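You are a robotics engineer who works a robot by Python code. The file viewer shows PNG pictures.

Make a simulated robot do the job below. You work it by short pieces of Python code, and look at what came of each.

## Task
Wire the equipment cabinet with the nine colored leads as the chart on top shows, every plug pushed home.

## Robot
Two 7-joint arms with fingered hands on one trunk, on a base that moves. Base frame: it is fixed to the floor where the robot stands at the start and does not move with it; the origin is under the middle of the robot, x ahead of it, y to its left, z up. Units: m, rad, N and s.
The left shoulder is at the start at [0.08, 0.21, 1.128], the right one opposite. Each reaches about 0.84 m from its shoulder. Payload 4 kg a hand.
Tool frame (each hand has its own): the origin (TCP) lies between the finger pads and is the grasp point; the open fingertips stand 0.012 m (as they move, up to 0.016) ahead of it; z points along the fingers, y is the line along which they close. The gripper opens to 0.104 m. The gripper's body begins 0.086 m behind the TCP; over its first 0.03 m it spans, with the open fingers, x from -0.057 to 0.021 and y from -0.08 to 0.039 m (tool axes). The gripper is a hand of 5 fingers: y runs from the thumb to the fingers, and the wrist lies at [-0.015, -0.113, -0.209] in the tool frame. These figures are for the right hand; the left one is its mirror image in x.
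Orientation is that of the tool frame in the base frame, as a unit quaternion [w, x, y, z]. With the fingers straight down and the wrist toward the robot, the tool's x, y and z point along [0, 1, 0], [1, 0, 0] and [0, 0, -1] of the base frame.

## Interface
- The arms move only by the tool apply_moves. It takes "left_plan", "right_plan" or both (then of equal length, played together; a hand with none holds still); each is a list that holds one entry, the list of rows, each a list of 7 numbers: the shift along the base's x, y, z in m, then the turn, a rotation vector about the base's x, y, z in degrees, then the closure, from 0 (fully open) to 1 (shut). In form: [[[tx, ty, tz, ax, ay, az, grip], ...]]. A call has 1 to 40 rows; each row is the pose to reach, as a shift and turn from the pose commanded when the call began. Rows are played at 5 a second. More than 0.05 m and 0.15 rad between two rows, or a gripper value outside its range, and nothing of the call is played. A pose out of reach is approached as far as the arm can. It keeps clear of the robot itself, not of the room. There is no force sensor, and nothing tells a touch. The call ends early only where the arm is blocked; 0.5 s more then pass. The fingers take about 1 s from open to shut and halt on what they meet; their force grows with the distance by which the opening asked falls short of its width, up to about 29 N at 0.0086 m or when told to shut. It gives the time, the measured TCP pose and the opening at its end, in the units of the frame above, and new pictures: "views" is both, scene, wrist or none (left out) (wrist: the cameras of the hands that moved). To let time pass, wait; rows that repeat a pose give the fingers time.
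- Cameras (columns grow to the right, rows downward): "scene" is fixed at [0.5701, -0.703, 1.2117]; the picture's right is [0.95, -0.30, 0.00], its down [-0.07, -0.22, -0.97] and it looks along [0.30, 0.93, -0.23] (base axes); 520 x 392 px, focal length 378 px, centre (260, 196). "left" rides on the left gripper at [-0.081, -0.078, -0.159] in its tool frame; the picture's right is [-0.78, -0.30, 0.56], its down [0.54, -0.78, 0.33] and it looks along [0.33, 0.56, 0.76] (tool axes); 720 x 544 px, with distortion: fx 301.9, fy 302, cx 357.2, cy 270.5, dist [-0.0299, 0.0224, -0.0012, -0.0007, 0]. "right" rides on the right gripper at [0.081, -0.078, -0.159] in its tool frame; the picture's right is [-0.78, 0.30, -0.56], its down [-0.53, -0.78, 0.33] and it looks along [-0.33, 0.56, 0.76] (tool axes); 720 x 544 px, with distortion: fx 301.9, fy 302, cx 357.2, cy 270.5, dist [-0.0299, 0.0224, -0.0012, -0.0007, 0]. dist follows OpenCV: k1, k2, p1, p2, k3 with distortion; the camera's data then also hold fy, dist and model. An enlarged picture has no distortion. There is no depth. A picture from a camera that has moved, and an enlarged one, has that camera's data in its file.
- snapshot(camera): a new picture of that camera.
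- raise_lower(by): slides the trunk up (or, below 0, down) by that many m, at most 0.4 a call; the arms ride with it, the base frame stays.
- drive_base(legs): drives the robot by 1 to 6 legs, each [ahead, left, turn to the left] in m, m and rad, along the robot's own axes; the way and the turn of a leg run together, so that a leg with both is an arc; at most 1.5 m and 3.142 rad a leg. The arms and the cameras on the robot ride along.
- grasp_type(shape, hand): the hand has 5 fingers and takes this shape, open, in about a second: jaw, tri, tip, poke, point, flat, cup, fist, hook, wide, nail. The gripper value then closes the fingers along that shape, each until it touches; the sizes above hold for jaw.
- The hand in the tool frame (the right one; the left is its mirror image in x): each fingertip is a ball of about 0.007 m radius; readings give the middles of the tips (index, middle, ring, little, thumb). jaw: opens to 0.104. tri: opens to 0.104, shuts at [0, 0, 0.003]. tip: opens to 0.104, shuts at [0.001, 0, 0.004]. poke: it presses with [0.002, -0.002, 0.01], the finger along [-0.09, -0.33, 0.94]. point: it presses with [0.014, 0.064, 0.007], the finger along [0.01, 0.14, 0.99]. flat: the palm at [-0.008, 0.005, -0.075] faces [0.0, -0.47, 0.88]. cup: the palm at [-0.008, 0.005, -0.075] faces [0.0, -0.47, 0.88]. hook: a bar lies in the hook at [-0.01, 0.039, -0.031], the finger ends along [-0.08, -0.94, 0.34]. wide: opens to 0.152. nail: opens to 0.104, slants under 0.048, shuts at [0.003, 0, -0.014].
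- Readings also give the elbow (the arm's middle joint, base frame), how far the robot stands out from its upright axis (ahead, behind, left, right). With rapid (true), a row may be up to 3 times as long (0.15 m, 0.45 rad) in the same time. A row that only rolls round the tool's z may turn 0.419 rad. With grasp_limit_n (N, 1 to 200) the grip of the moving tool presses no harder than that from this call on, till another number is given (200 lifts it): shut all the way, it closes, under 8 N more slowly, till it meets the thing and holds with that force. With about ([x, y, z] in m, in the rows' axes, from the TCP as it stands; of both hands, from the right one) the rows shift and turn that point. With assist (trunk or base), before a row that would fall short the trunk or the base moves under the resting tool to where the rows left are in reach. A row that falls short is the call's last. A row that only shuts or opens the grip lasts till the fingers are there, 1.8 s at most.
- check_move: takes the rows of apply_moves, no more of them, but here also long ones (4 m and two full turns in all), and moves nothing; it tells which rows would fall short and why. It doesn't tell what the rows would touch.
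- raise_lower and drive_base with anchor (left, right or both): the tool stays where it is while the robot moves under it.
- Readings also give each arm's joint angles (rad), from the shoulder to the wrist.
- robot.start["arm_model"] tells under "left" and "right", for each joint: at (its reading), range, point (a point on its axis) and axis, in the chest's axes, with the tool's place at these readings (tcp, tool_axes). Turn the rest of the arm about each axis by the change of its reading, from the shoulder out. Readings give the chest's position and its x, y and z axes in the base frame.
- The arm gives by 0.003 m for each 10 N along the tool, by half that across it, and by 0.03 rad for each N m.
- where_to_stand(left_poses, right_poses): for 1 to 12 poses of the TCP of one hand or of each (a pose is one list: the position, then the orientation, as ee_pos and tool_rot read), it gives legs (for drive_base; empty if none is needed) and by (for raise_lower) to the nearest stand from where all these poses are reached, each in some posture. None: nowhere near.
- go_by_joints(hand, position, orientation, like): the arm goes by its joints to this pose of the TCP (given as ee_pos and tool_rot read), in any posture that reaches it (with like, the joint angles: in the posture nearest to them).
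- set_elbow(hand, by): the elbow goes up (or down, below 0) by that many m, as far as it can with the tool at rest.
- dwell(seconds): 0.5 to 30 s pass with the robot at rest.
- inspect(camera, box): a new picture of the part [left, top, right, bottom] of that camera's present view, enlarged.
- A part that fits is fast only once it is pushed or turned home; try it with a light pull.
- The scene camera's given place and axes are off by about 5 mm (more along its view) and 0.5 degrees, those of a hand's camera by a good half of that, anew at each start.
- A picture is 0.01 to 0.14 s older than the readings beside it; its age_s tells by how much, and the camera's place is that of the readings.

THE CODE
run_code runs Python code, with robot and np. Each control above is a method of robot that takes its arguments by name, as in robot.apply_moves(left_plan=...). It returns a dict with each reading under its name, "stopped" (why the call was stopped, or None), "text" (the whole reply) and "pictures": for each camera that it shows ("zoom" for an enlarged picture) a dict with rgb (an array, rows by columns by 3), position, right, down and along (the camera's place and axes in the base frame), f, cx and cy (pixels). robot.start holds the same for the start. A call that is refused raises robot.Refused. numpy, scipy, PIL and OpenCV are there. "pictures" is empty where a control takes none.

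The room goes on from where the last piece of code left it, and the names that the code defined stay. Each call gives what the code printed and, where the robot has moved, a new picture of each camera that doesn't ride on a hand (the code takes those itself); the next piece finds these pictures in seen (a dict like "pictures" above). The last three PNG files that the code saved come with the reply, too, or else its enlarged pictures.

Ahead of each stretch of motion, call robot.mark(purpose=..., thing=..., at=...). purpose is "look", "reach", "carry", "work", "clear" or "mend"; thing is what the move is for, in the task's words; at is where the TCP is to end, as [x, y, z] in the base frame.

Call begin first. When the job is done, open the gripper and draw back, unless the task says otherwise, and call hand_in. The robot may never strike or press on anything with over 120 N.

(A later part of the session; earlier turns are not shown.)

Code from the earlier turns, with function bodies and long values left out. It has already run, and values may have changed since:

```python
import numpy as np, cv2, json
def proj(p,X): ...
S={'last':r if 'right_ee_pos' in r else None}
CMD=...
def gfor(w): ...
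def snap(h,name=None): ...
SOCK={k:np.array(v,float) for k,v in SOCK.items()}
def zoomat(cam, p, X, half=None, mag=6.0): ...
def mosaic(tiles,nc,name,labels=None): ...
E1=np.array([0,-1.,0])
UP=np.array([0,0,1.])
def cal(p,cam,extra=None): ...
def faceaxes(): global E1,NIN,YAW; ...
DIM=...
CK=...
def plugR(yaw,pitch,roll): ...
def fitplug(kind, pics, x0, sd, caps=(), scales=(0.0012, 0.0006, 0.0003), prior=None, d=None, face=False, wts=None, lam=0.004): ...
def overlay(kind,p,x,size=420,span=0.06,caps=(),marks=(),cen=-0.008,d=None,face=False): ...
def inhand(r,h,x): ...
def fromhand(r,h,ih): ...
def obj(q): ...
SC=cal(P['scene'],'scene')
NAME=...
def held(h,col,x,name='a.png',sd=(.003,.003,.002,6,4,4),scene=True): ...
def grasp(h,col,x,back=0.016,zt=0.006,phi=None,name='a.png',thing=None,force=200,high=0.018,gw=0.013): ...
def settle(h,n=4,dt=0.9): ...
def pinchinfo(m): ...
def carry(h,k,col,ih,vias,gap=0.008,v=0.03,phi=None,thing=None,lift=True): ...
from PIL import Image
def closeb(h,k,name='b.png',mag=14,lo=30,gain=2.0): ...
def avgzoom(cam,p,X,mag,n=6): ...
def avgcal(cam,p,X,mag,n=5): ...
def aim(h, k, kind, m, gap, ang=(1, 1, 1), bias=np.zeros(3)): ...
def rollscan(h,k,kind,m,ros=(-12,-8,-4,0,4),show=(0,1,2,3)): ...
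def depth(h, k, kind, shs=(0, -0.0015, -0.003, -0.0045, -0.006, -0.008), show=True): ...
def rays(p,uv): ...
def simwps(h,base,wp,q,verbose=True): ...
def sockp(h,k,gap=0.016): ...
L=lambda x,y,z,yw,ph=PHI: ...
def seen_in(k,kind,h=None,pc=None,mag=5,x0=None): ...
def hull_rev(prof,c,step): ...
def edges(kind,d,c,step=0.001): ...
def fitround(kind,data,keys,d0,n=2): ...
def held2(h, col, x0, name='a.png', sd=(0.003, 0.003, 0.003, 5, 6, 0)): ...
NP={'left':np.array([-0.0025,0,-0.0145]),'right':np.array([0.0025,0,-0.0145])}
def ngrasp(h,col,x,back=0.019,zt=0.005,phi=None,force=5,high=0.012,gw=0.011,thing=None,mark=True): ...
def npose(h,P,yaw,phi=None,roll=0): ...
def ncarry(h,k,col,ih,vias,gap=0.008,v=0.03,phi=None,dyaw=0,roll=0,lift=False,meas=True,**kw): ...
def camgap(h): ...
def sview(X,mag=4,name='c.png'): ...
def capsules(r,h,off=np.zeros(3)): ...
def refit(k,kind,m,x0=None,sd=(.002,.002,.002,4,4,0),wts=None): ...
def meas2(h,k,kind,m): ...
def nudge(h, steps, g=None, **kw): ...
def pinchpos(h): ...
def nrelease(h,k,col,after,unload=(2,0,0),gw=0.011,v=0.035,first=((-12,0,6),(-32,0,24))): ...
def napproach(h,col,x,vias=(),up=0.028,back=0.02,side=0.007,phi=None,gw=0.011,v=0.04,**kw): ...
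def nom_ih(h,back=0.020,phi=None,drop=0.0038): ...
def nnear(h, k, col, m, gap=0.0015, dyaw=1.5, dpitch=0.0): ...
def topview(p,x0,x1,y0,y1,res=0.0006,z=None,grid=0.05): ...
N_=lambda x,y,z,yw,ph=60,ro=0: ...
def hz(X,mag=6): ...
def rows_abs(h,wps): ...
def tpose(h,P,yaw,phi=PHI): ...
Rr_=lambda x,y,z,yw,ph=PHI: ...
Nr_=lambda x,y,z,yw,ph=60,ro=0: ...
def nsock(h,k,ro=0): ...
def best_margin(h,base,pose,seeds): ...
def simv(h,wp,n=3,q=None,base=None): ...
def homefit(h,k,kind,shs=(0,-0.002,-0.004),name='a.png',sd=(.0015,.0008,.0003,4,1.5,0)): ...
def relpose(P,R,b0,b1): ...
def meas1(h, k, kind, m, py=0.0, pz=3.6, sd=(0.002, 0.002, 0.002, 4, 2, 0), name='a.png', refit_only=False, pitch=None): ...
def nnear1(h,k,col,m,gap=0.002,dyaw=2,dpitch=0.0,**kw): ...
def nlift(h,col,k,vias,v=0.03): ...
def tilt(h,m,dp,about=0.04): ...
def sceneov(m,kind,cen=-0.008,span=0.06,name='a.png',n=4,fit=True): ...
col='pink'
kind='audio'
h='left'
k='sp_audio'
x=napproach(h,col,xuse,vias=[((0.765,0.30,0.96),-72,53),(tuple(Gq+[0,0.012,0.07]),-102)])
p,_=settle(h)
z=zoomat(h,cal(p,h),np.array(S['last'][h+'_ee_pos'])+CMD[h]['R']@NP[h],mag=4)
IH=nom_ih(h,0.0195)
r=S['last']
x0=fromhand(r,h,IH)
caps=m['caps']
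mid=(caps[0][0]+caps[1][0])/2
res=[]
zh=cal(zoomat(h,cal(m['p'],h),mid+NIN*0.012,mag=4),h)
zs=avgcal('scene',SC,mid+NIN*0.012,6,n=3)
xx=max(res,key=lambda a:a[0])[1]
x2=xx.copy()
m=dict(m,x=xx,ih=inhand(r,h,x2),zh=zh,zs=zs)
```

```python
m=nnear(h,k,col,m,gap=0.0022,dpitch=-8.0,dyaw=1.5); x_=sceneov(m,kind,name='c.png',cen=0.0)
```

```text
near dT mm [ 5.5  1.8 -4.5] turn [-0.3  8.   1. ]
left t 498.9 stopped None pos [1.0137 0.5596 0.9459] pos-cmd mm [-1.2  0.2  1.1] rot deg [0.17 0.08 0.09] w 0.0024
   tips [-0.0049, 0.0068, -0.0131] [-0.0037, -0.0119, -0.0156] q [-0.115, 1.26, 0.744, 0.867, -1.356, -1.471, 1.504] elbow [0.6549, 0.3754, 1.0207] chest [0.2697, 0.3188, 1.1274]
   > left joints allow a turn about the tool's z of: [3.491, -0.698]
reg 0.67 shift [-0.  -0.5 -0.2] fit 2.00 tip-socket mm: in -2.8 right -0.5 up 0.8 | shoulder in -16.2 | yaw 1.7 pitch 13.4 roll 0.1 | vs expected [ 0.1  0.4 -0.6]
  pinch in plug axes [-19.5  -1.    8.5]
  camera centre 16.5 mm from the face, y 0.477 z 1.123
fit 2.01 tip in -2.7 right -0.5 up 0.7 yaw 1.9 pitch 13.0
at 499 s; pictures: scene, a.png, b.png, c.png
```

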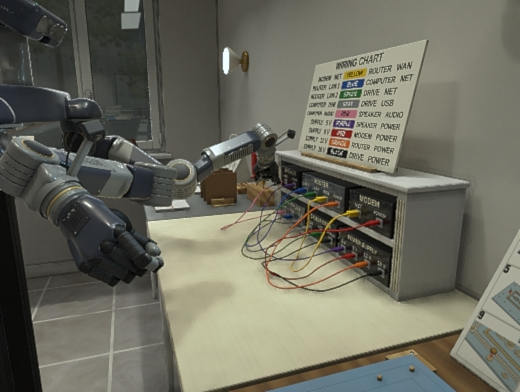

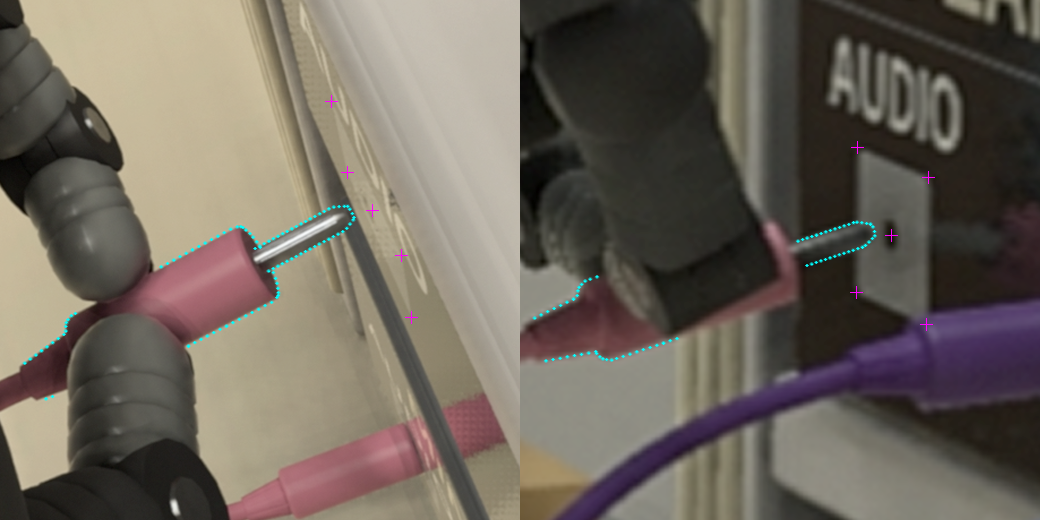

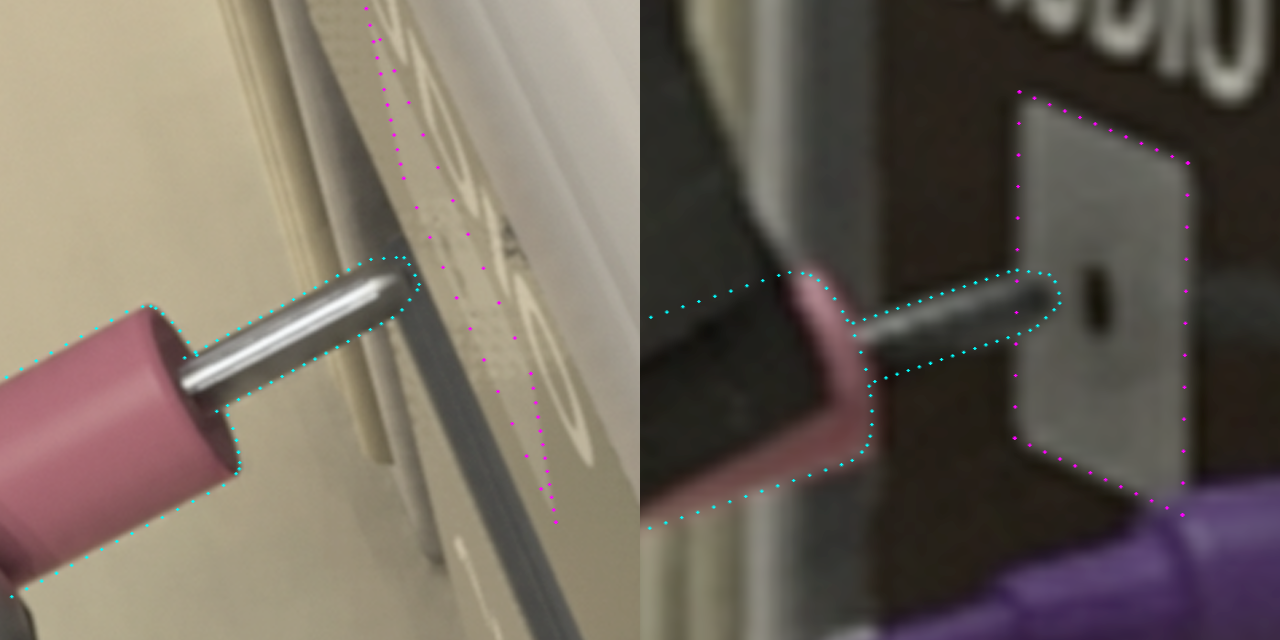

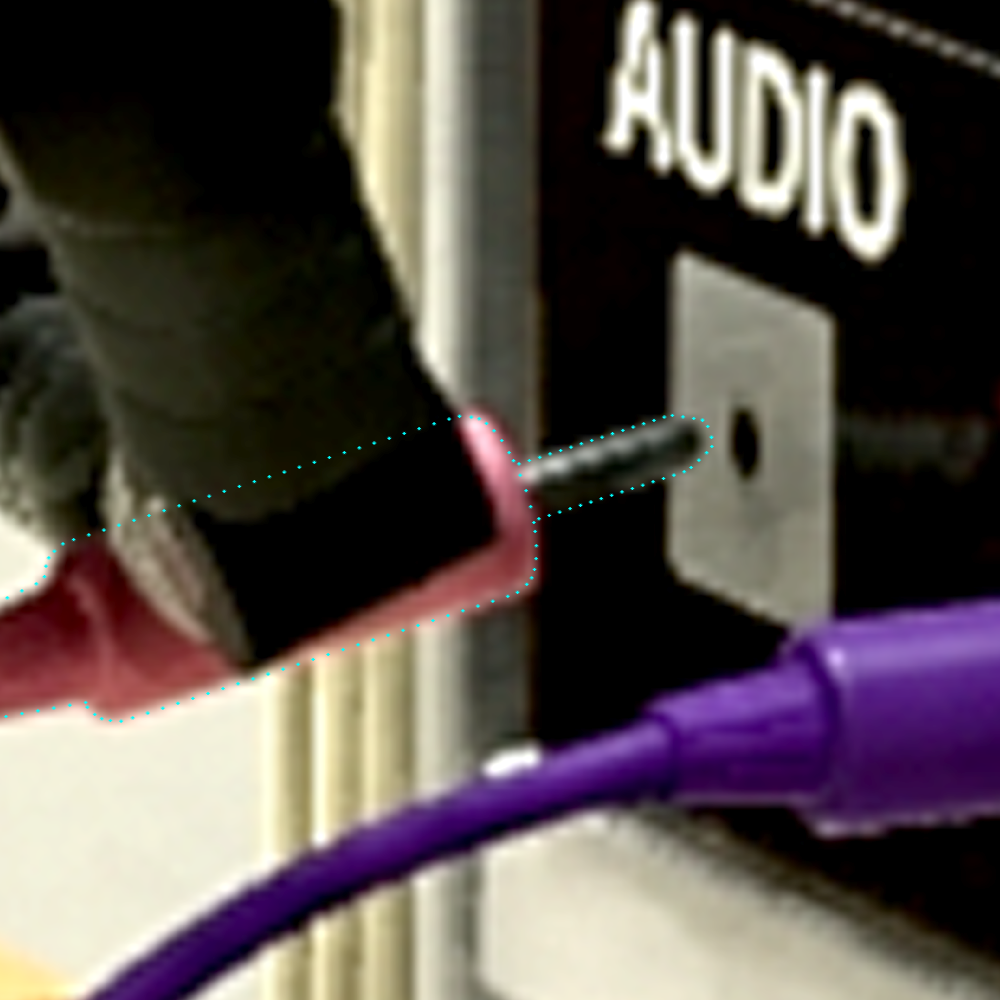

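```python
r=nudge(h,[(1.0,0.5,-0.5),(2.6,0.5,-0.6),(4.2,0.5,-0.3),(5.6,0.6,0.5),(6.5,0.7,2.3,0.6),(7.5,0.9,4.3,1.3),(8.6,1.1,6.0,2.0)])
def refit2(h,k,kind,m,starts,n=3,name='a.png'):
    r=S['last']; p=snap(h); caps=capsules(r,h,S['off']); C=SOCK[k]-NIN*0.018
    zh=cal(zoomat(h,cal(p,h),C,mag=4),h); zh['position']=zh['position']+S['off']; zs=avgcal('scene',SC,C,6,n=n); res=[]
    for dep,pit in starts:
        R_=plugR(YAW,pit,0); xx=np.r_[SOCK[k]-R_[:,0]*(DIM[kind]['l']-dep),YAW,pit,0]
        xx,sc=fitplug(kind,[zh,zs],xx,(.0015,.0015,.0015,4,4,0),caps,face=True,scales=(0.001,0.0006,0.0003)); d=xx[:3]+plugR(*xx[3:])[:,0]*DIM[kind]['l']-SOCK[k]
        print('fit %.2f tip in %.1f right %.1f up %.1f | shoulder in %.1f | yaw %.1f pitch %.1f'%(sc,d@NIN*1e3,d@E1*1e3,d[2]*1e3,(xx[:3]-SOCK[k])@NIN*1e3,xx[3]-YAW,xx[4])); res.append((sc,xx))
    xx=max(res,key=lambda a:a[0])[1]; x2=xx.copy(); x2[:3]-=S['off']; m=dict(m,x=xx,ih=inhand(r,h,x2),zh=zh,zs=zs,caps=caps,p=p); S['m']=m; pinchinfo(m); camgap(h)
    mosaic([overlay(kind,z_,xx,size=640,span=0.06,caps=caps,cen=-0.007,face=True) for z_ in(zh,zs)],2,name); return m
m=refit2(h,k,kind,m,[(0.005,3),(0.003,8),(0.0,14)])
```

```text
left t 500.9 stopped None pos [1.0213 0.5584 0.9519] pos-cmd mm [-2.7 -0.3  1. ] rot deg [ 0.15 -0.01  0.09] w 0.0024
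   tips [-0.0037, 0.0065, -0.014] [-0.0044, -0.0117, -0.0138] q [-0.117, 1.279, 0.764, 0.85, -1.377, -1.436, 1.527] elbow [0.6547, 0.3725, 1.027] chest [0.2685, 0.3193, 1.1244]
   > left joints allow a turn about the tool's z of: [3.491, -0.698]
fit 2.00 tip in 4.0 right 0.7 up 0.7 | shoulder in -9.6 | yaw 5.6 pitch 5.6
fit 2.00 tip in 4.0 right 0.7 up 0.8 | shoulder in -9.6 | yaw 5.5 pitch 5.7
fit 1.58 tip in 2.9 right 1.1 up 1.2 | shoulder in -10.4 | yaw 0.5 pitch 15.6
  pinch in plug axes [-18.9  -0.6   9. ]
  camera centre 14.5 mm from the face, y 0.474 z 1.129
at 501 s; pictures: scene, a.png
```

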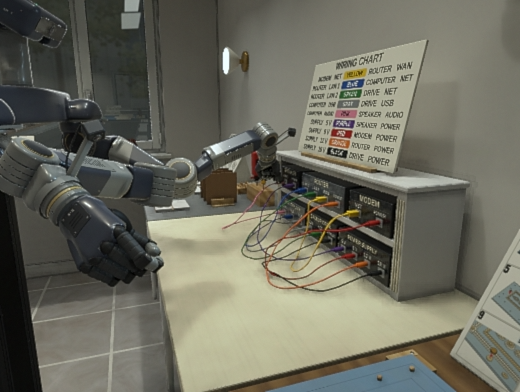

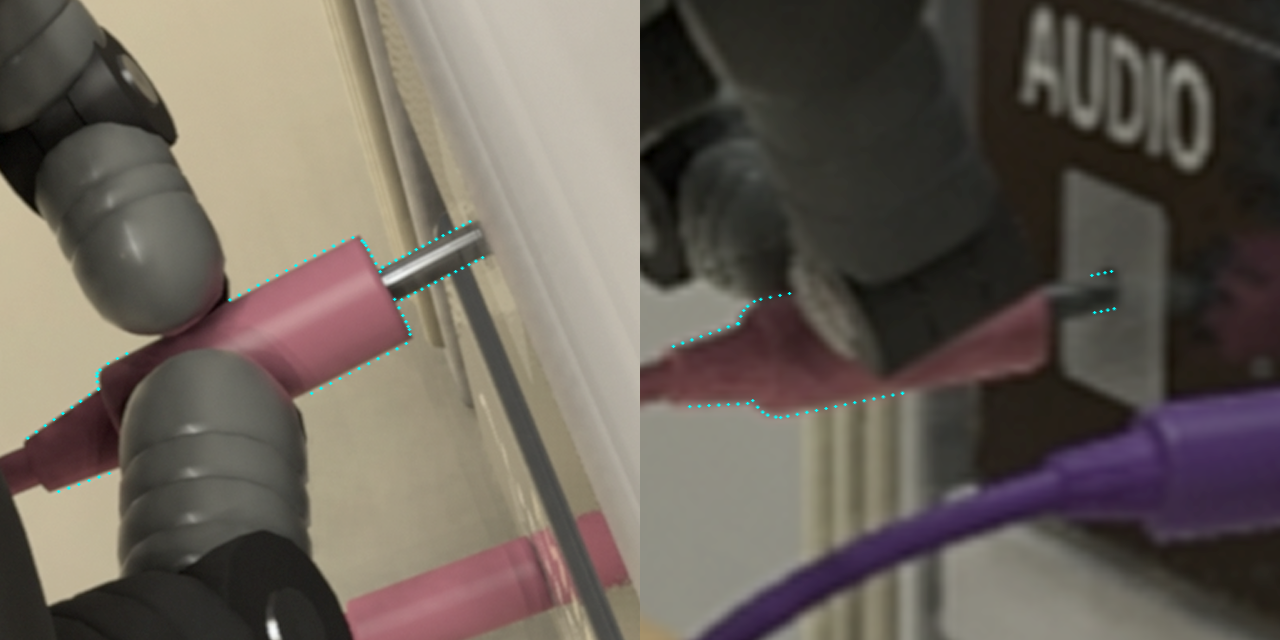

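```python
r=nudge(h,[(0.6,-1.0,1.5,0.5),(2.2,-1.5,2.6,1.2),(4.5,-1.2,3.0,2.0),(7,-0.8,3.1,2.8),(9.5,-0.4,3.1,3.5),(12,0,3.1,4.1),(14,0.3,3.1,4.5)])
m=refit2(h,k,kind,m,[(0.0135,1),(0.011,2),(0.008,3)]); closeb(h,k,mag=8,lo=20,gain=1.6)
```

```text
left t 502.7 stopped None pos [1.0383 0.5584 0.9554] pos-cmd mm [-0.8 -0.6  1.1] rot deg [-0.08  0.12 -0.19] w 0.0
   tips [-0.0047, 0.0014, -0.0129] [-0.0051, -0.0066, -0.0147] q [-0.112, 1.269, 0.752, 0.848, -1.36, -1.374, 1.581] elbow [0.6547, 0.3778, 1.0228] chest [0.2688, 0.3195, 1.1245]
   > left joints allow a turn about the tool's z of: [3.491, -0.698]
fit 1.04 tip in 10.9 right -3.4 up -0.2 | shoulder in -2.9 | yaw -0.2 pitch -0.6
fit 1.02 tip in 10.9 right -1.2 up 0.1 | shoulder in -2.9 | yaw 3.6 pitch -1.5
fit 1.17 tip in 5.4 right -1.8 up -1.0 | shoulder in -7.9 | yaw 14.6 pitch -5.2
  pinch in plug axes [-8.7 -1.   8.5]
  camera centre 14.2 mm from the face, y 0.474 z 1.132
at 503 s; pictures: scene, a.png, b.png
```

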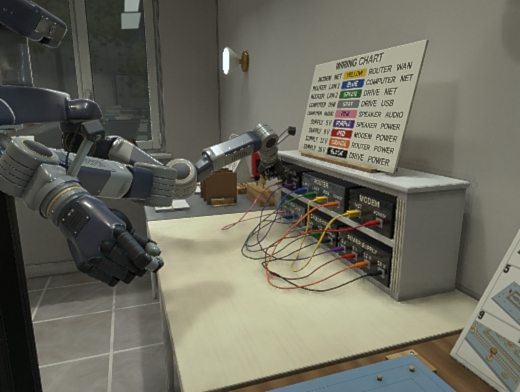

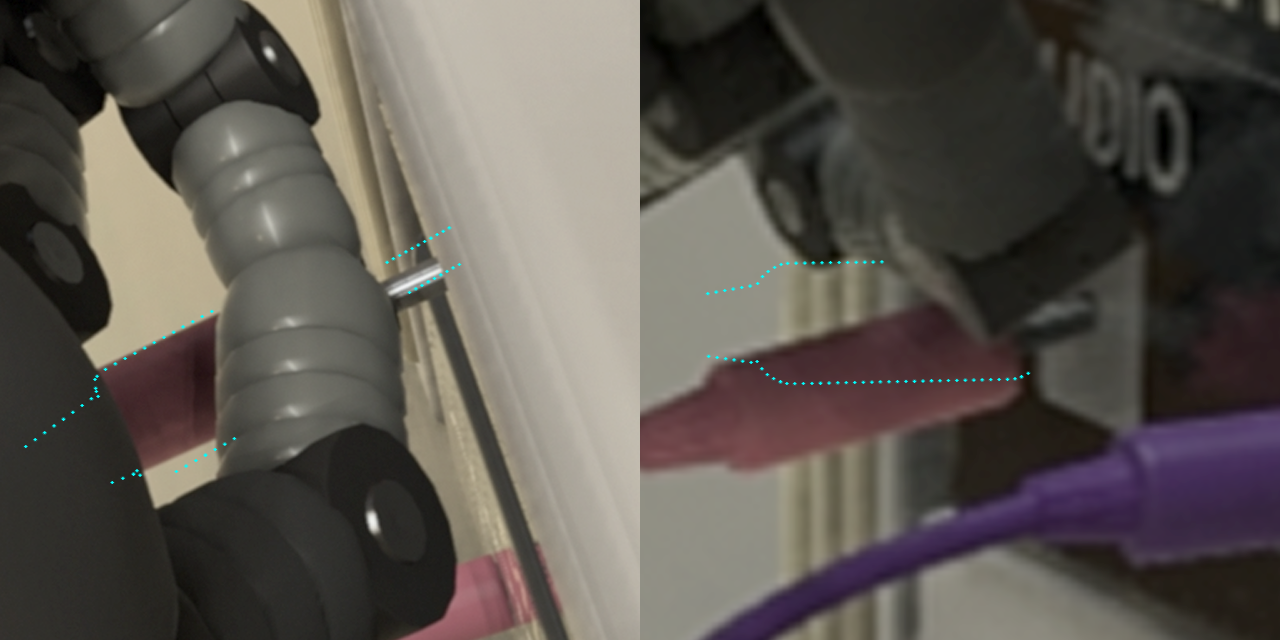

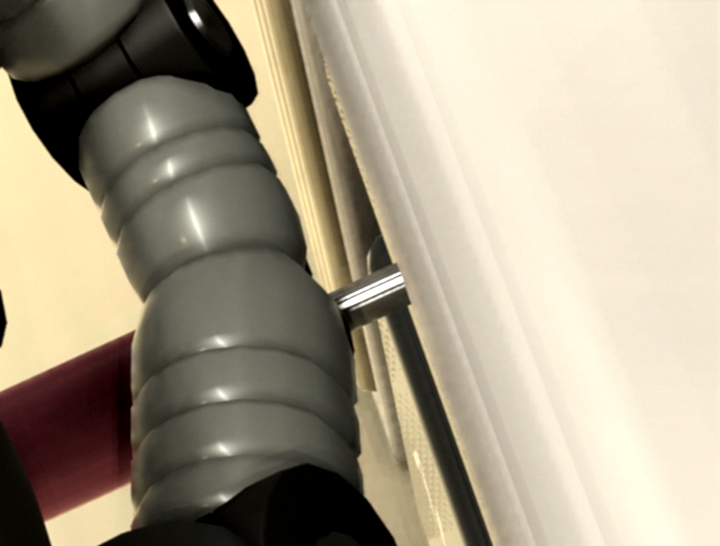

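```python
m=refit2(h,k,kind,m,[(0.0055,10),(0.005,8),(0.006,12)]); sview(SOCK[k]-NIN*0.03,mag=6)
r=S['last']; mid=(m['caps'][0][0]+m['caps'][1][0])/2; d=mid-SOCK[k]; print('pinch from the socket: in %.1f right %.1f up %.1f'%(d@NIN*1e3,d@E1*1e3,d[2]*1e3), 'phi',np.degrees(np.arcsin(-CMD[h]['R'][2,2])),'tool y',CMD[h]['R'][:,1])
```

```text
fit 1.67 tip in 2.9 right -0.4 up -0.1 | shoulder in -10.6 | yaw 6.2 pitch 9.5
fit 1.66 tip in 2.8 right -0.3 up -0.1 | shoulder in -10.7 | yaw 6.0 pitch 9.5
fit 1.67 tip in 2.9 right -0.4 up -0.1 | shoulder in -10.6 | yaw 6.1 pitch 9.5
  pinch in plug axes [-2.9 -3.1 12.6]
  camera centre 14.2 mm from the face, y 0.474 z 1.132
pinch from the socket: in -15.2 right 4.7 up 9.5 phi 61.500542949640156 tool y [-0.0604  0.9982 -0.0008]
at 503 s; pictures: a.png, c.png
```

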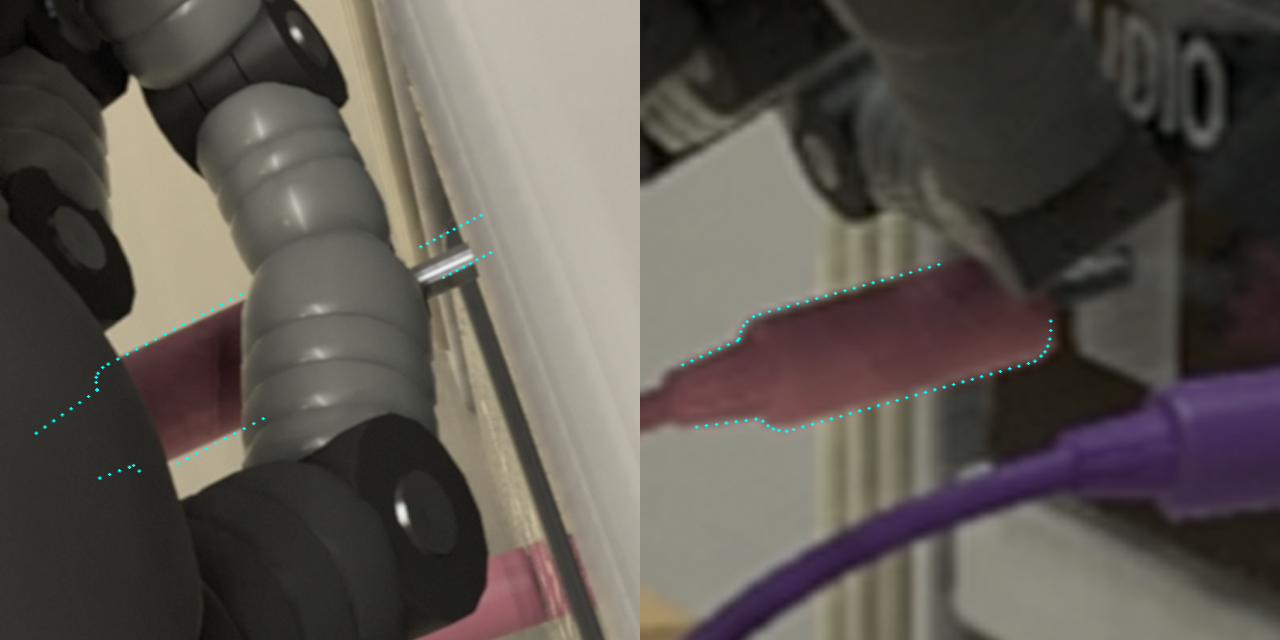

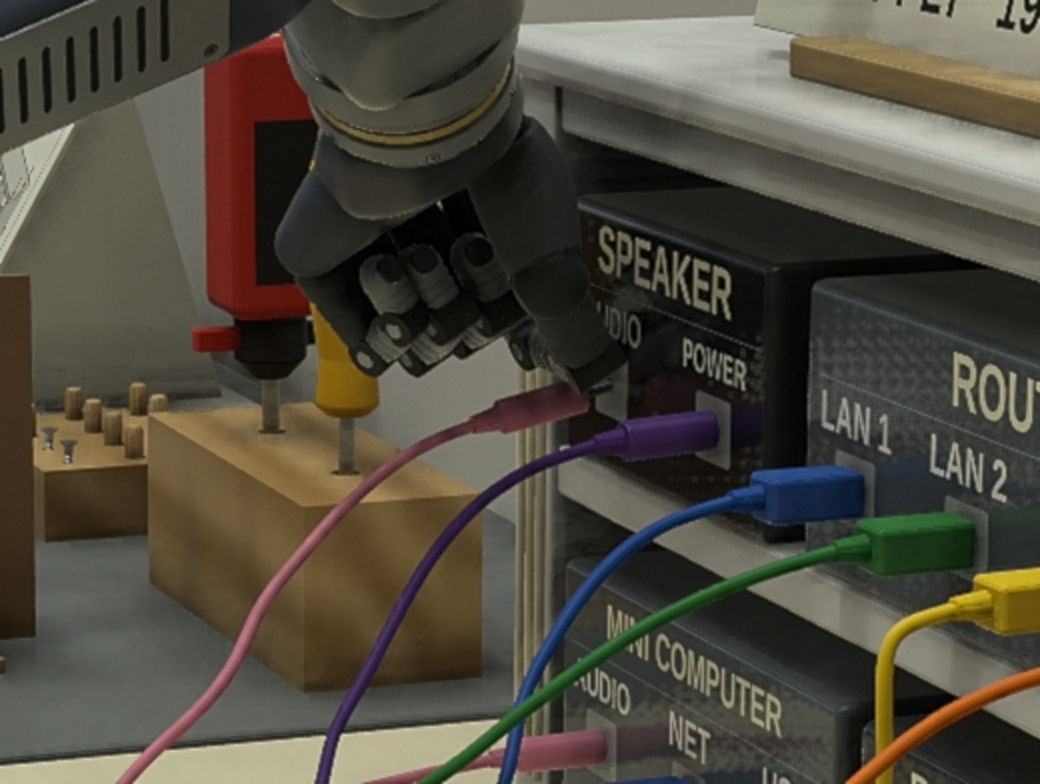

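```python
g=gfor(DIM[kind]['W']+0.012)
robot.mark(purpose='mend',thing='pink lead plug hanging in '+NAME[k],at=[float(v) for v in CMD[h]['p']-NIN*0.0145-UP*0.0125])
r=nudge(h,[(0,0,1.5,0,1.0),(0,0,1.5,0,g),(-7,0.5,1.0,0,g),(-13.5,0.8,-2.5,0,g),(-14.5,0.8,-7.5,0,g),(-14.5,0.8,-12.3,0,g)])
m=refit2(h,k,kind,m,[(0.0033,9.5),(0.005,8)])
R_=plugR(m['x'][3],m['x'][4],0)
for c_ in m['caps'][:2]: print('  tip centre in plug axes',(R_.T@(c_[0]-m['x'][:3])*1e3).round(1))
```

```text
left t 505.0 stopped None pos [1.0237 0.5574 0.9417] pos-cmd mm [-1.  -0.2 -0.3] rot deg [ 0.    0.01 -0.05] w 0.0241
   tips [-0.0025, 0.0189, -0.0138] [-0.0015, -0.0203, -0.015] q [-0.15, 1.208, 0.761, 0.941, -1.34, -1.372, 1.555] elbow [0.6464, 0.3688, 1.0041] chest [0.2689, 0.3183, 1.1252]
   > left joints allow a turn about the tool's z of: [3.665, -0.873]
fit 1.80 tip in 3.3 right 1.0 up 0.8 | shoulder in -10.3 | yaw 1.7 pitch 9.9
fit 1.80 tip in 3.3 right 1.0 up 0.8 | shoulder in -10.3 | yaw 1.7 pitch 9.9
  pinch in plug axes [-21.1  -0.2   0.5]
  camera centre 27.2 mm from the face, y 0.474 z 1.119
  tip centre in plug axes [-20.2  19.4   0. ]
  tip centre in plug axes [-22.  -19.7   0.9]
at 505 s; pictures: scene, a.png
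```

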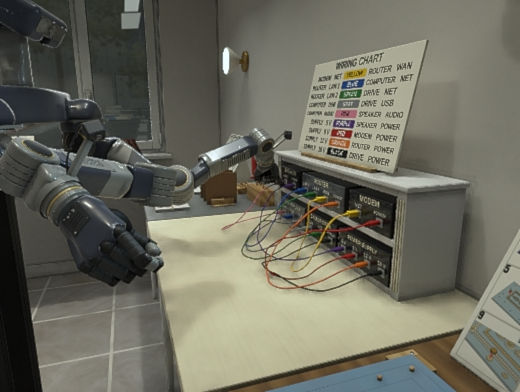

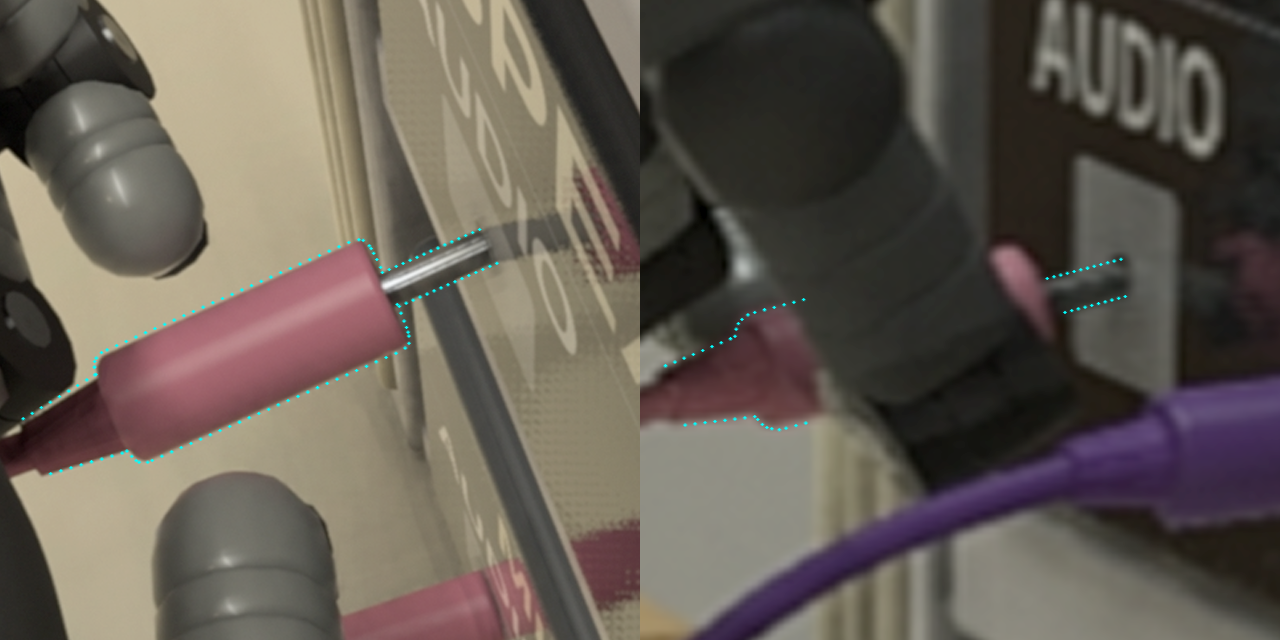

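```python
r=nudge(h,[(0.3,-0.8,0.5,0,CMD[h]['g']),(0.3,-0.8,0.5,0,1.0)],grasp_limit_n=6)
m=refit2(h,k,kind,m,[(0.0033,9.5),(0.004,7)])
```

```text
left t 506.5 stopped None pos [1.0251 0.5585 0.9421] pos-cmd mm [ 0.2  0.1 -0.4] rot deg [ 0.11  0.13 -0.02] w 0.0077
   tips [-0.0042, 0.0089, -0.0138] [-0.003, -0.0126, -0.0162] q [-0.147, 1.211, 0.761, 0.937, -1.34, -1.372, 1.555] elbow [0.6465, 0.3711, 1.005] chest [0.2688, 0.3184, 1.1252]
   > left joints allow a turn about the tool's z of: [3.665, -0.873]
fit 1.84 tip in 3.3 right -0.0 up 0.5 | shoulder in -10.3 | yaw 3.1 pitch 8.3
fit 1.85 tip in 3.3 right 0.0 up 0.5 | shoulder in -10.4 | yaw 3.2 pitch 8.2
  pinch in plug axes [-18.9  -0.1   1.6]
  camera centre 26.5 mm from the face, y 0.476 z 1.120
at 507 s; pictures: scene, a.png
```

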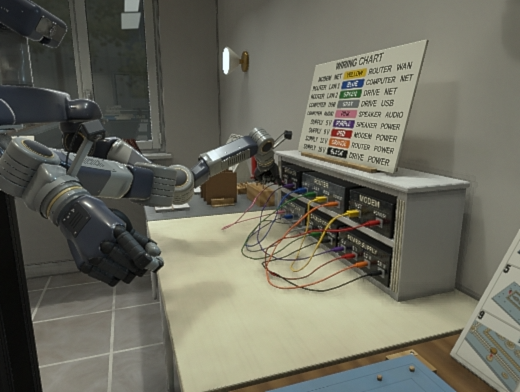

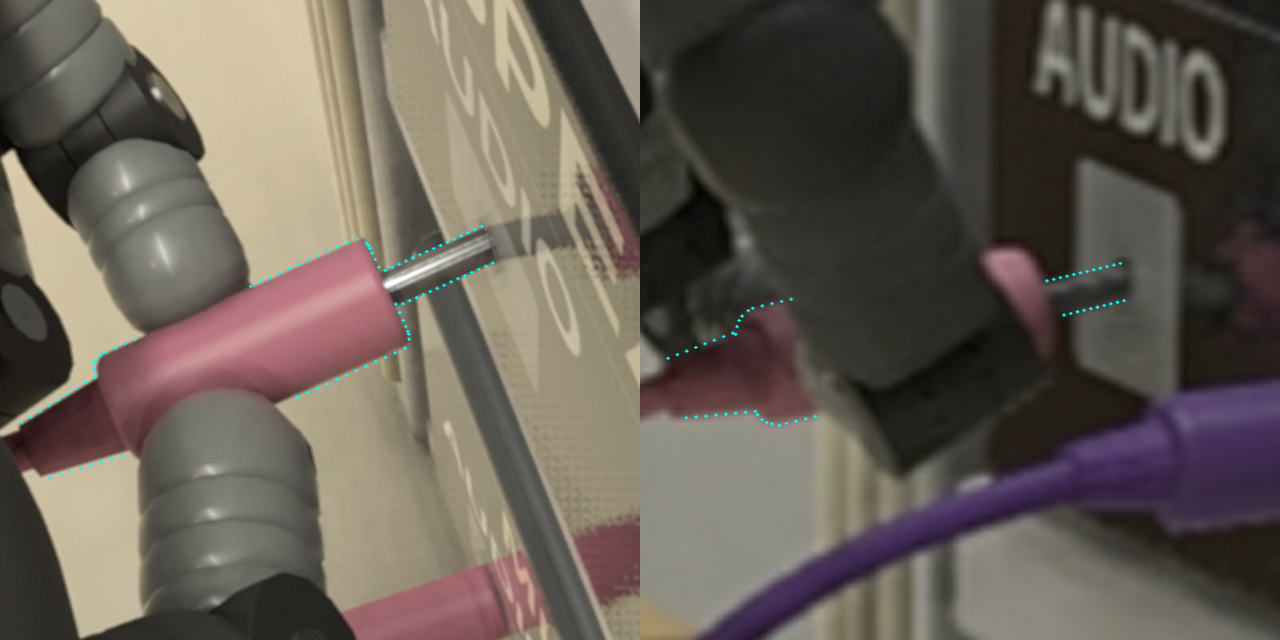

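```python
robot.mark(purpose='work',thing='pink lead plug into '+NAME[k],at=[float(v) for v in CMD[h]['p']+NIN*0.012+UP*0.005])
r=nudge(h,[(0.5,-0.8,1.8,0.2),(1.6,-1.3,3.6,0.5),(3.8,-1.0,4.5,1.0),(6.3,-0.5,4.8,1.6),(8.8,0.0,4.9,2.2),(11.3,0.5,5.0,2.7),(13.8,1.0,5.0,3.1),(16.3,1.4,5.0,3.4)],grasp_limit_n=22)
m=refit2(h,k,kind,m,[(0.0135,1),(0.011,2),(0.008,3)]); closeb(h,k,mag=8,lo=20,gain=1.6)
```

```text
left t 508.7 stopped None pos [1.0368 0.56   0.9472] pos-cmd mm [-5.3  2.2 -0.6] rot deg [0.07 0.44 0.35] w 0.0043
   tips [-0.0033, 0.0088, -0.0138] [-0.0007, -0.0108, -0.0164] q [-0.129, 1.218, 0.747, 0.901, -1.337, -1.33, 1.611] elbow [0.6441, 0.3756, 1.0081] chest [0.2672, 0.3191, 1.1249]
   > left joints allow a turn about the tool's z of: [3.665, -0.873]
fit 1.59 tip in 14.1 right 1.1 up -0.9 | shoulder in 0.3 | yaw 1.1 pitch -0.3
fit 1.61 tip in 14.1 right 1.6 up -0.0 | shoulder in 0.3 | yaw 0.4 pitch 0.9
fit 1.15 tip in 10.2 right -3.2 up 0.7 | shoulder in -3.5 | yaw 5.0 pitch 1.2
  pinch in plug axes [-18.6  -0.1   1.5]
  camera centre 22.3 mm from the face, y 0.475 z 1.124
at 509 s; pictures: scene, a.png, b.png
```

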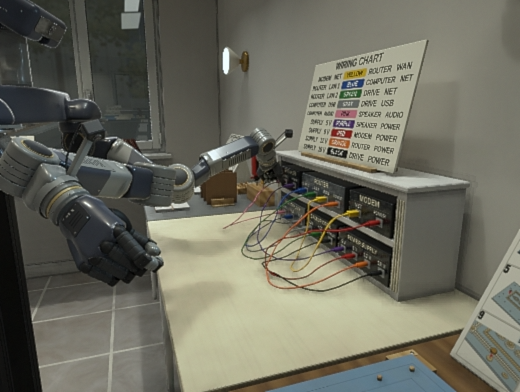

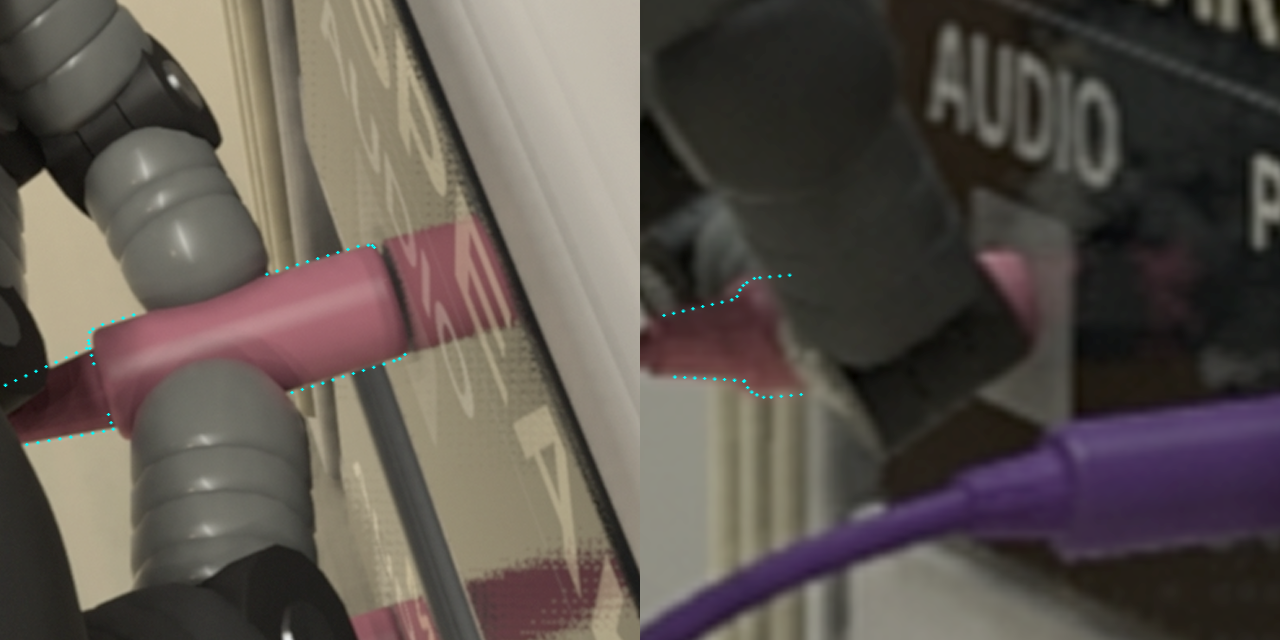

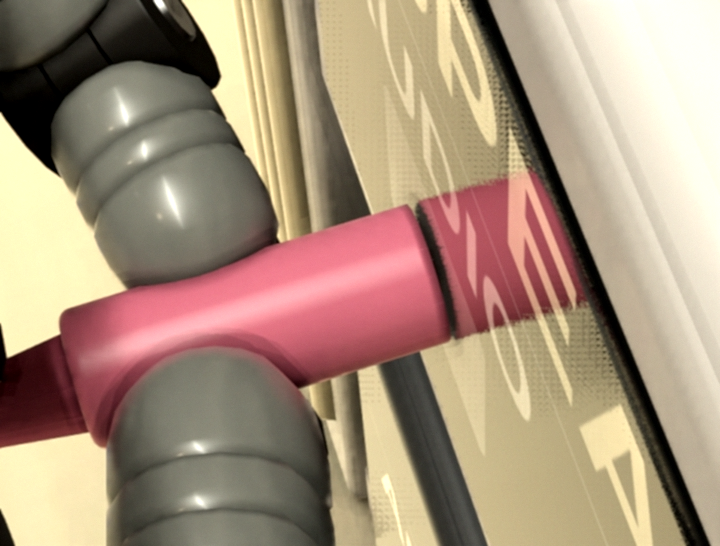

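```python
r=nudge(h,[(1.2,0.6,0.1,0.2),(2.4,1.2,0.1,0.4)])
closeb(h,k,mag=8,lo=20,gain=1.6)
```

```text
left t 509.5 stopped None pos [1.0367 0.5594 0.9474] pos-cmd mm [-7.9  2.7 -0.6] rot deg [-0.13  0.11  0.65] w 0.0043
   tips [-0.0043, 0.0084, -0.013] [-0.0007, -0.0108, -0.0164] q [-0.129, 1.216, 0.744, 0.895, -1.34, -1.326, 1.632] elbow [0.6492, 0.3744, 1.0055] chest [0.2664, 0.3203, 1.1254]
   > left joints allow a turn about the tool's z of: [3.491, -0.698]
at 510 s; pictures: scene, b.png
```

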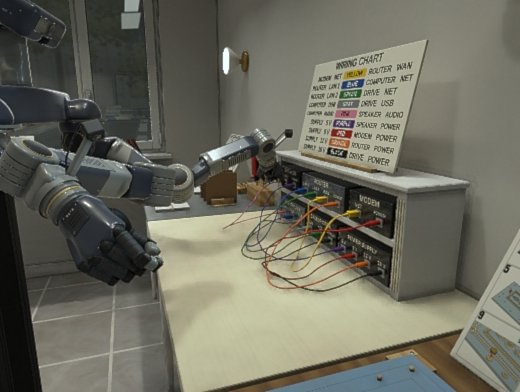

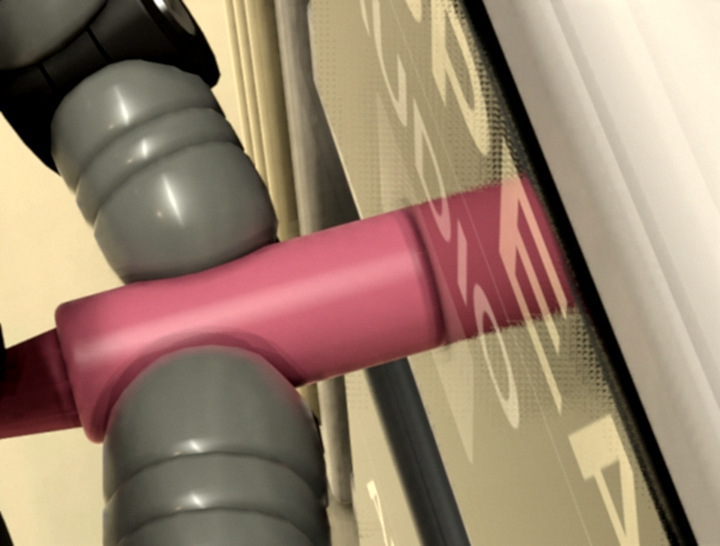

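```python
r=nudge(h,[(-3.7,-1.3,-0.2),(-7.4,-2.6,-0.4),(-11,-3.8,-0.6)],grasp_limit_n=20)
closeb(h,k,mag=8,lo=20,gain=1.6)
```

```text
left t 510.4 stopped None pos [1.0348 0.5593 0.9469] pos-cmd mm [ 1.3 -0.7 -0.5] rot deg [-0.16  0.11 -0.07] w 0.0038
   tips [-0.0041, 0.0077, -0.0138] [-0.0036, -0.0103, -0.0154] q [-0.147, 1.197, 0.747, 0.951, -1.323, -1.325, 1.593] elbow [0.6448, 0.3742, 0.9995] chest [0.2709, 0.3191, 1.1247]
   > left joints allow a turn about the tool's z of: [3.665, -1.047]
at 510 s; pictures: scene, b.png
```

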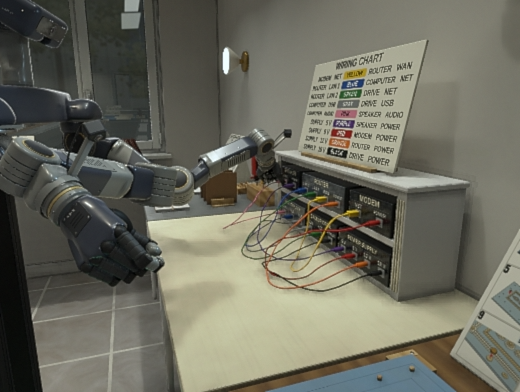

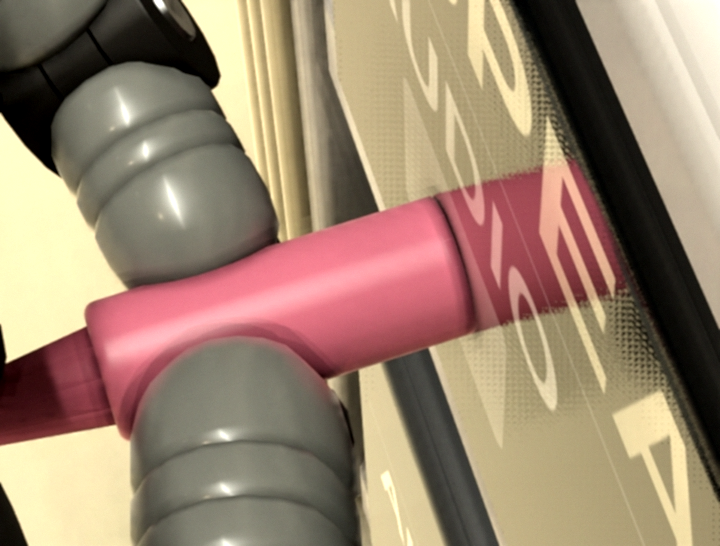

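```python
p=snap('left'); pc=cal(p,'left'); Image.fromarray(p['rgb']).save('a.png')
def seam(cam,pc,k,mag=9,lab=None,size=(480,364)):
    z=zoomat(cam,pc,SOCK[k]-NIN*0.006,mag=mag); im=cv2.resize(np.clip((z['rgb'].astype(np.float32)-15)*1.6,0,255).astype(np.uint8),size,interpolation=cv2.INTER_AREA); cv2.putText(im,lab or k,(5,20),0,0.7,(0,255,255),2); return im
tl=[]
for kk in('sp_power','lan1','pc_net','pc_usb','pc_audio','lan2'):
    uv=proj(pc,SOCK[kk][None])[0]; print(kk,uv)
    if 20<uv[0]<700 and 20<uv[1]<524: tl.append(seam('left',pc,kk))
mosaic(tl,3,'b.png')
```

```text
sp_power [425.86   436.2262]
lan1 [573.3036 827.3458]
pc_net [400.5599 434.4488]
pc_usb [434.7355 536.8879]
pc_audio [375.2662 358.4921]
lan2 [2576.9794 6097.2713]
at 510 s; pictures: a.png, b.png
```

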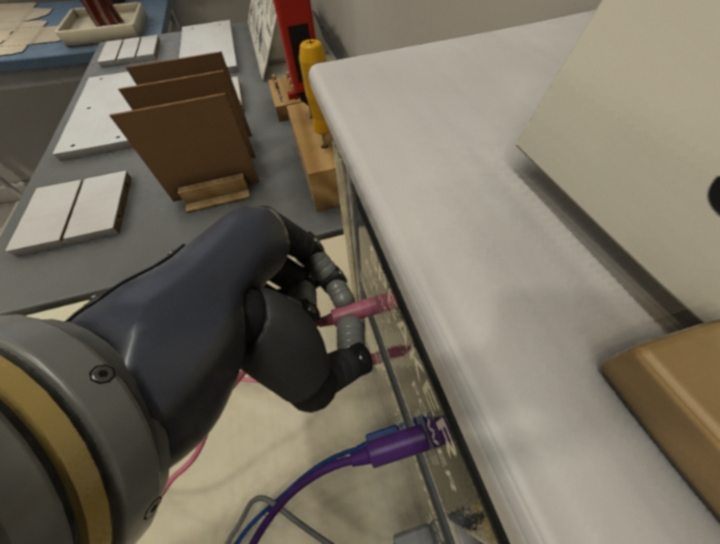

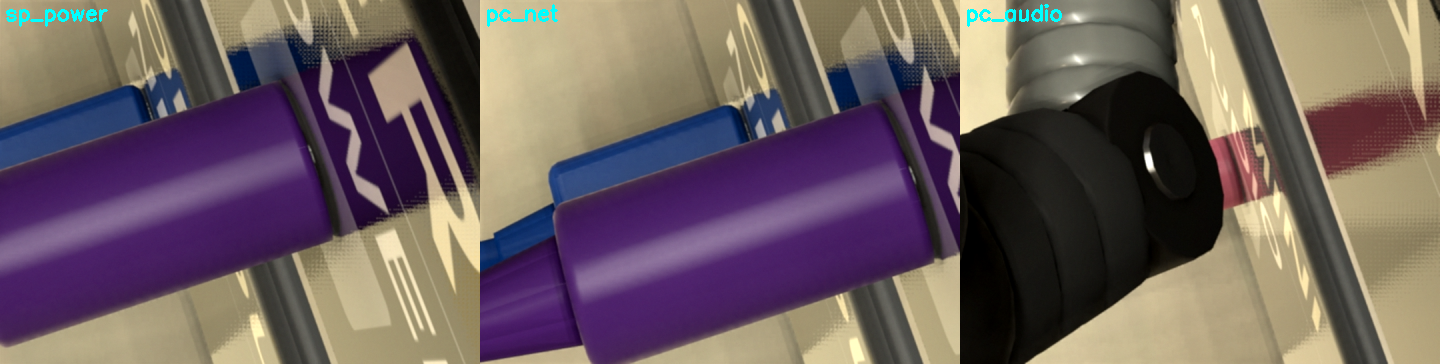

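```python
PLUG={'mo_net':'yellow','wan':'yellow','pc_net':'blue','lan1':'blue','pc_usb':'gray','dr_usb':'gray','dr_net':'green','lan2':'green','9v':'red','mo_power':'red','dr_power':'black','19v':'black','5v':'purple','sp_power':'purple','12v':'orange','rt_power':'orange','pc_audio':'pink','sp_audio':'pink'}
def survey(keys,name='a.png',cols=6,size=260):
    tl=[]; out={}
    for kk in keys:
        kd=CK[PLUG[kk]]; z=avgcal('scene',SC,SOCK[kk]-NIN*0.012,6,n=3)
        x,sc=fitplug(kd,[z],np.r_[SOCK[kk]-NIN*0.0005,YAW,0,0],(.001,.0001,.0006,2,4,3 if kd in('net','usb') else 0),face=True,scales=(0.0006,0.0003),lam=0.002); d=x[:3]-SOCK[kk]; out[kk]=x
        print('%-9s fit %.2f in %.2f right %.1f up %.1f yaw %.1f pitch %.1f roll %.1f'%(kk,sc,d@NIN*1e3,d@E1*1e3,d[2]*1e3,x[3]-YAW,x[4],x[5]))
        im=overlay(kd,z,x,size=size,span=0.055,face=True,cen=-0.01); cv2.putText(im,kk,(4,16),0,0.55,(255,255,255),1); tl.append(im)
    mosaic(tl,cols,name); return out
SV=survey([kk for kk in PLUG if kk!='sp_audio'])
z=zoomat('left',pc,SOCK['pc_net']-NIN*0.002-E1*0.006,mag=16); Image.fromarray(np.clip((z['rgb'].astype(np.float32)-15)*1.6,0,255).astype(np.uint8)).save('b.png')
```

```text
mo_net    fit 1.23 in -0.96 right -0.0 up 0.2 yaw -0.7 pitch 0.4 roll 1.4
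wan       fit 1.20 in -0.79 right -0.0 up 0.2 yaw 0.2 pitch 1.0 roll -0.4
pc_net    fit 0.92 in -0.07 right 0.0 up 0.2 yaw 0.6 pitch 0.1 roll -1.1
lan1      fit 0.91 in -0.40 right 0.0 up 0.3 yaw 0.4 pitch 0.4 roll -1.1
pc_usb    fit 0.70 in -0.34 right 0.0 up 0.4 yaw 1.2 pitch 0.3 roll -1.0
dr_usb    fit 0.70 in -0.39 right 0.0 up 0.2 yaw 1.3 pitch -1.4 roll 1.3
dr_net    fit 0.95 in -0.49 right -0.0 up -0.0 yaw -0.1 pitch -1.0 roll -5.4
lan2      fit 0.88 in -0.50 right 0.0 up 0.3 yaw 0.8 pitch 0.1 roll -1.2
9v        fit 1.07 in -0.02 right 0.0 up 0.2 yaw -0.2 pitch -0.8 roll 0.0
mo_power  fit 1.09 in -0.07 right 0.0 up -0.0 yaw 0.5 pitch 2.0 roll 0.0
dr_power  fit 0.76 in 0.45 right 0.0 up 0.1 yaw 0.1 pitch 0.0 roll 0.0
19v       fit 0.72 in 0.06 right 0.0 up 0.2 yaw 0.1 pitch 0.5 roll 0.0
5v        fit 1.00 in 0.16 right 0.0 up 0.1 yaw 0.6 pitch 0.3 roll 0.0
sp_power  fit 0.87 in -0.14 right 0.0 up 0.1 yaw 0.4 pitch 3.1 roll 0.0
12v       fit 1.13 in -0.52 right -0.0 up 0.0 yaw 0.2 pitch 1.2 roll 0.0
rt_power  fit 1.12 in -0.04 right 0.0 up 0.5 yaw 0.3 pitch -0.8 roll 0.0
pc_audio  fit 0.80 in 0.17 right 0.0 up 0.1 yaw 0.8 pitch 1.0 roll 0.0
at 510 s; pictures: a.png, b.png
```

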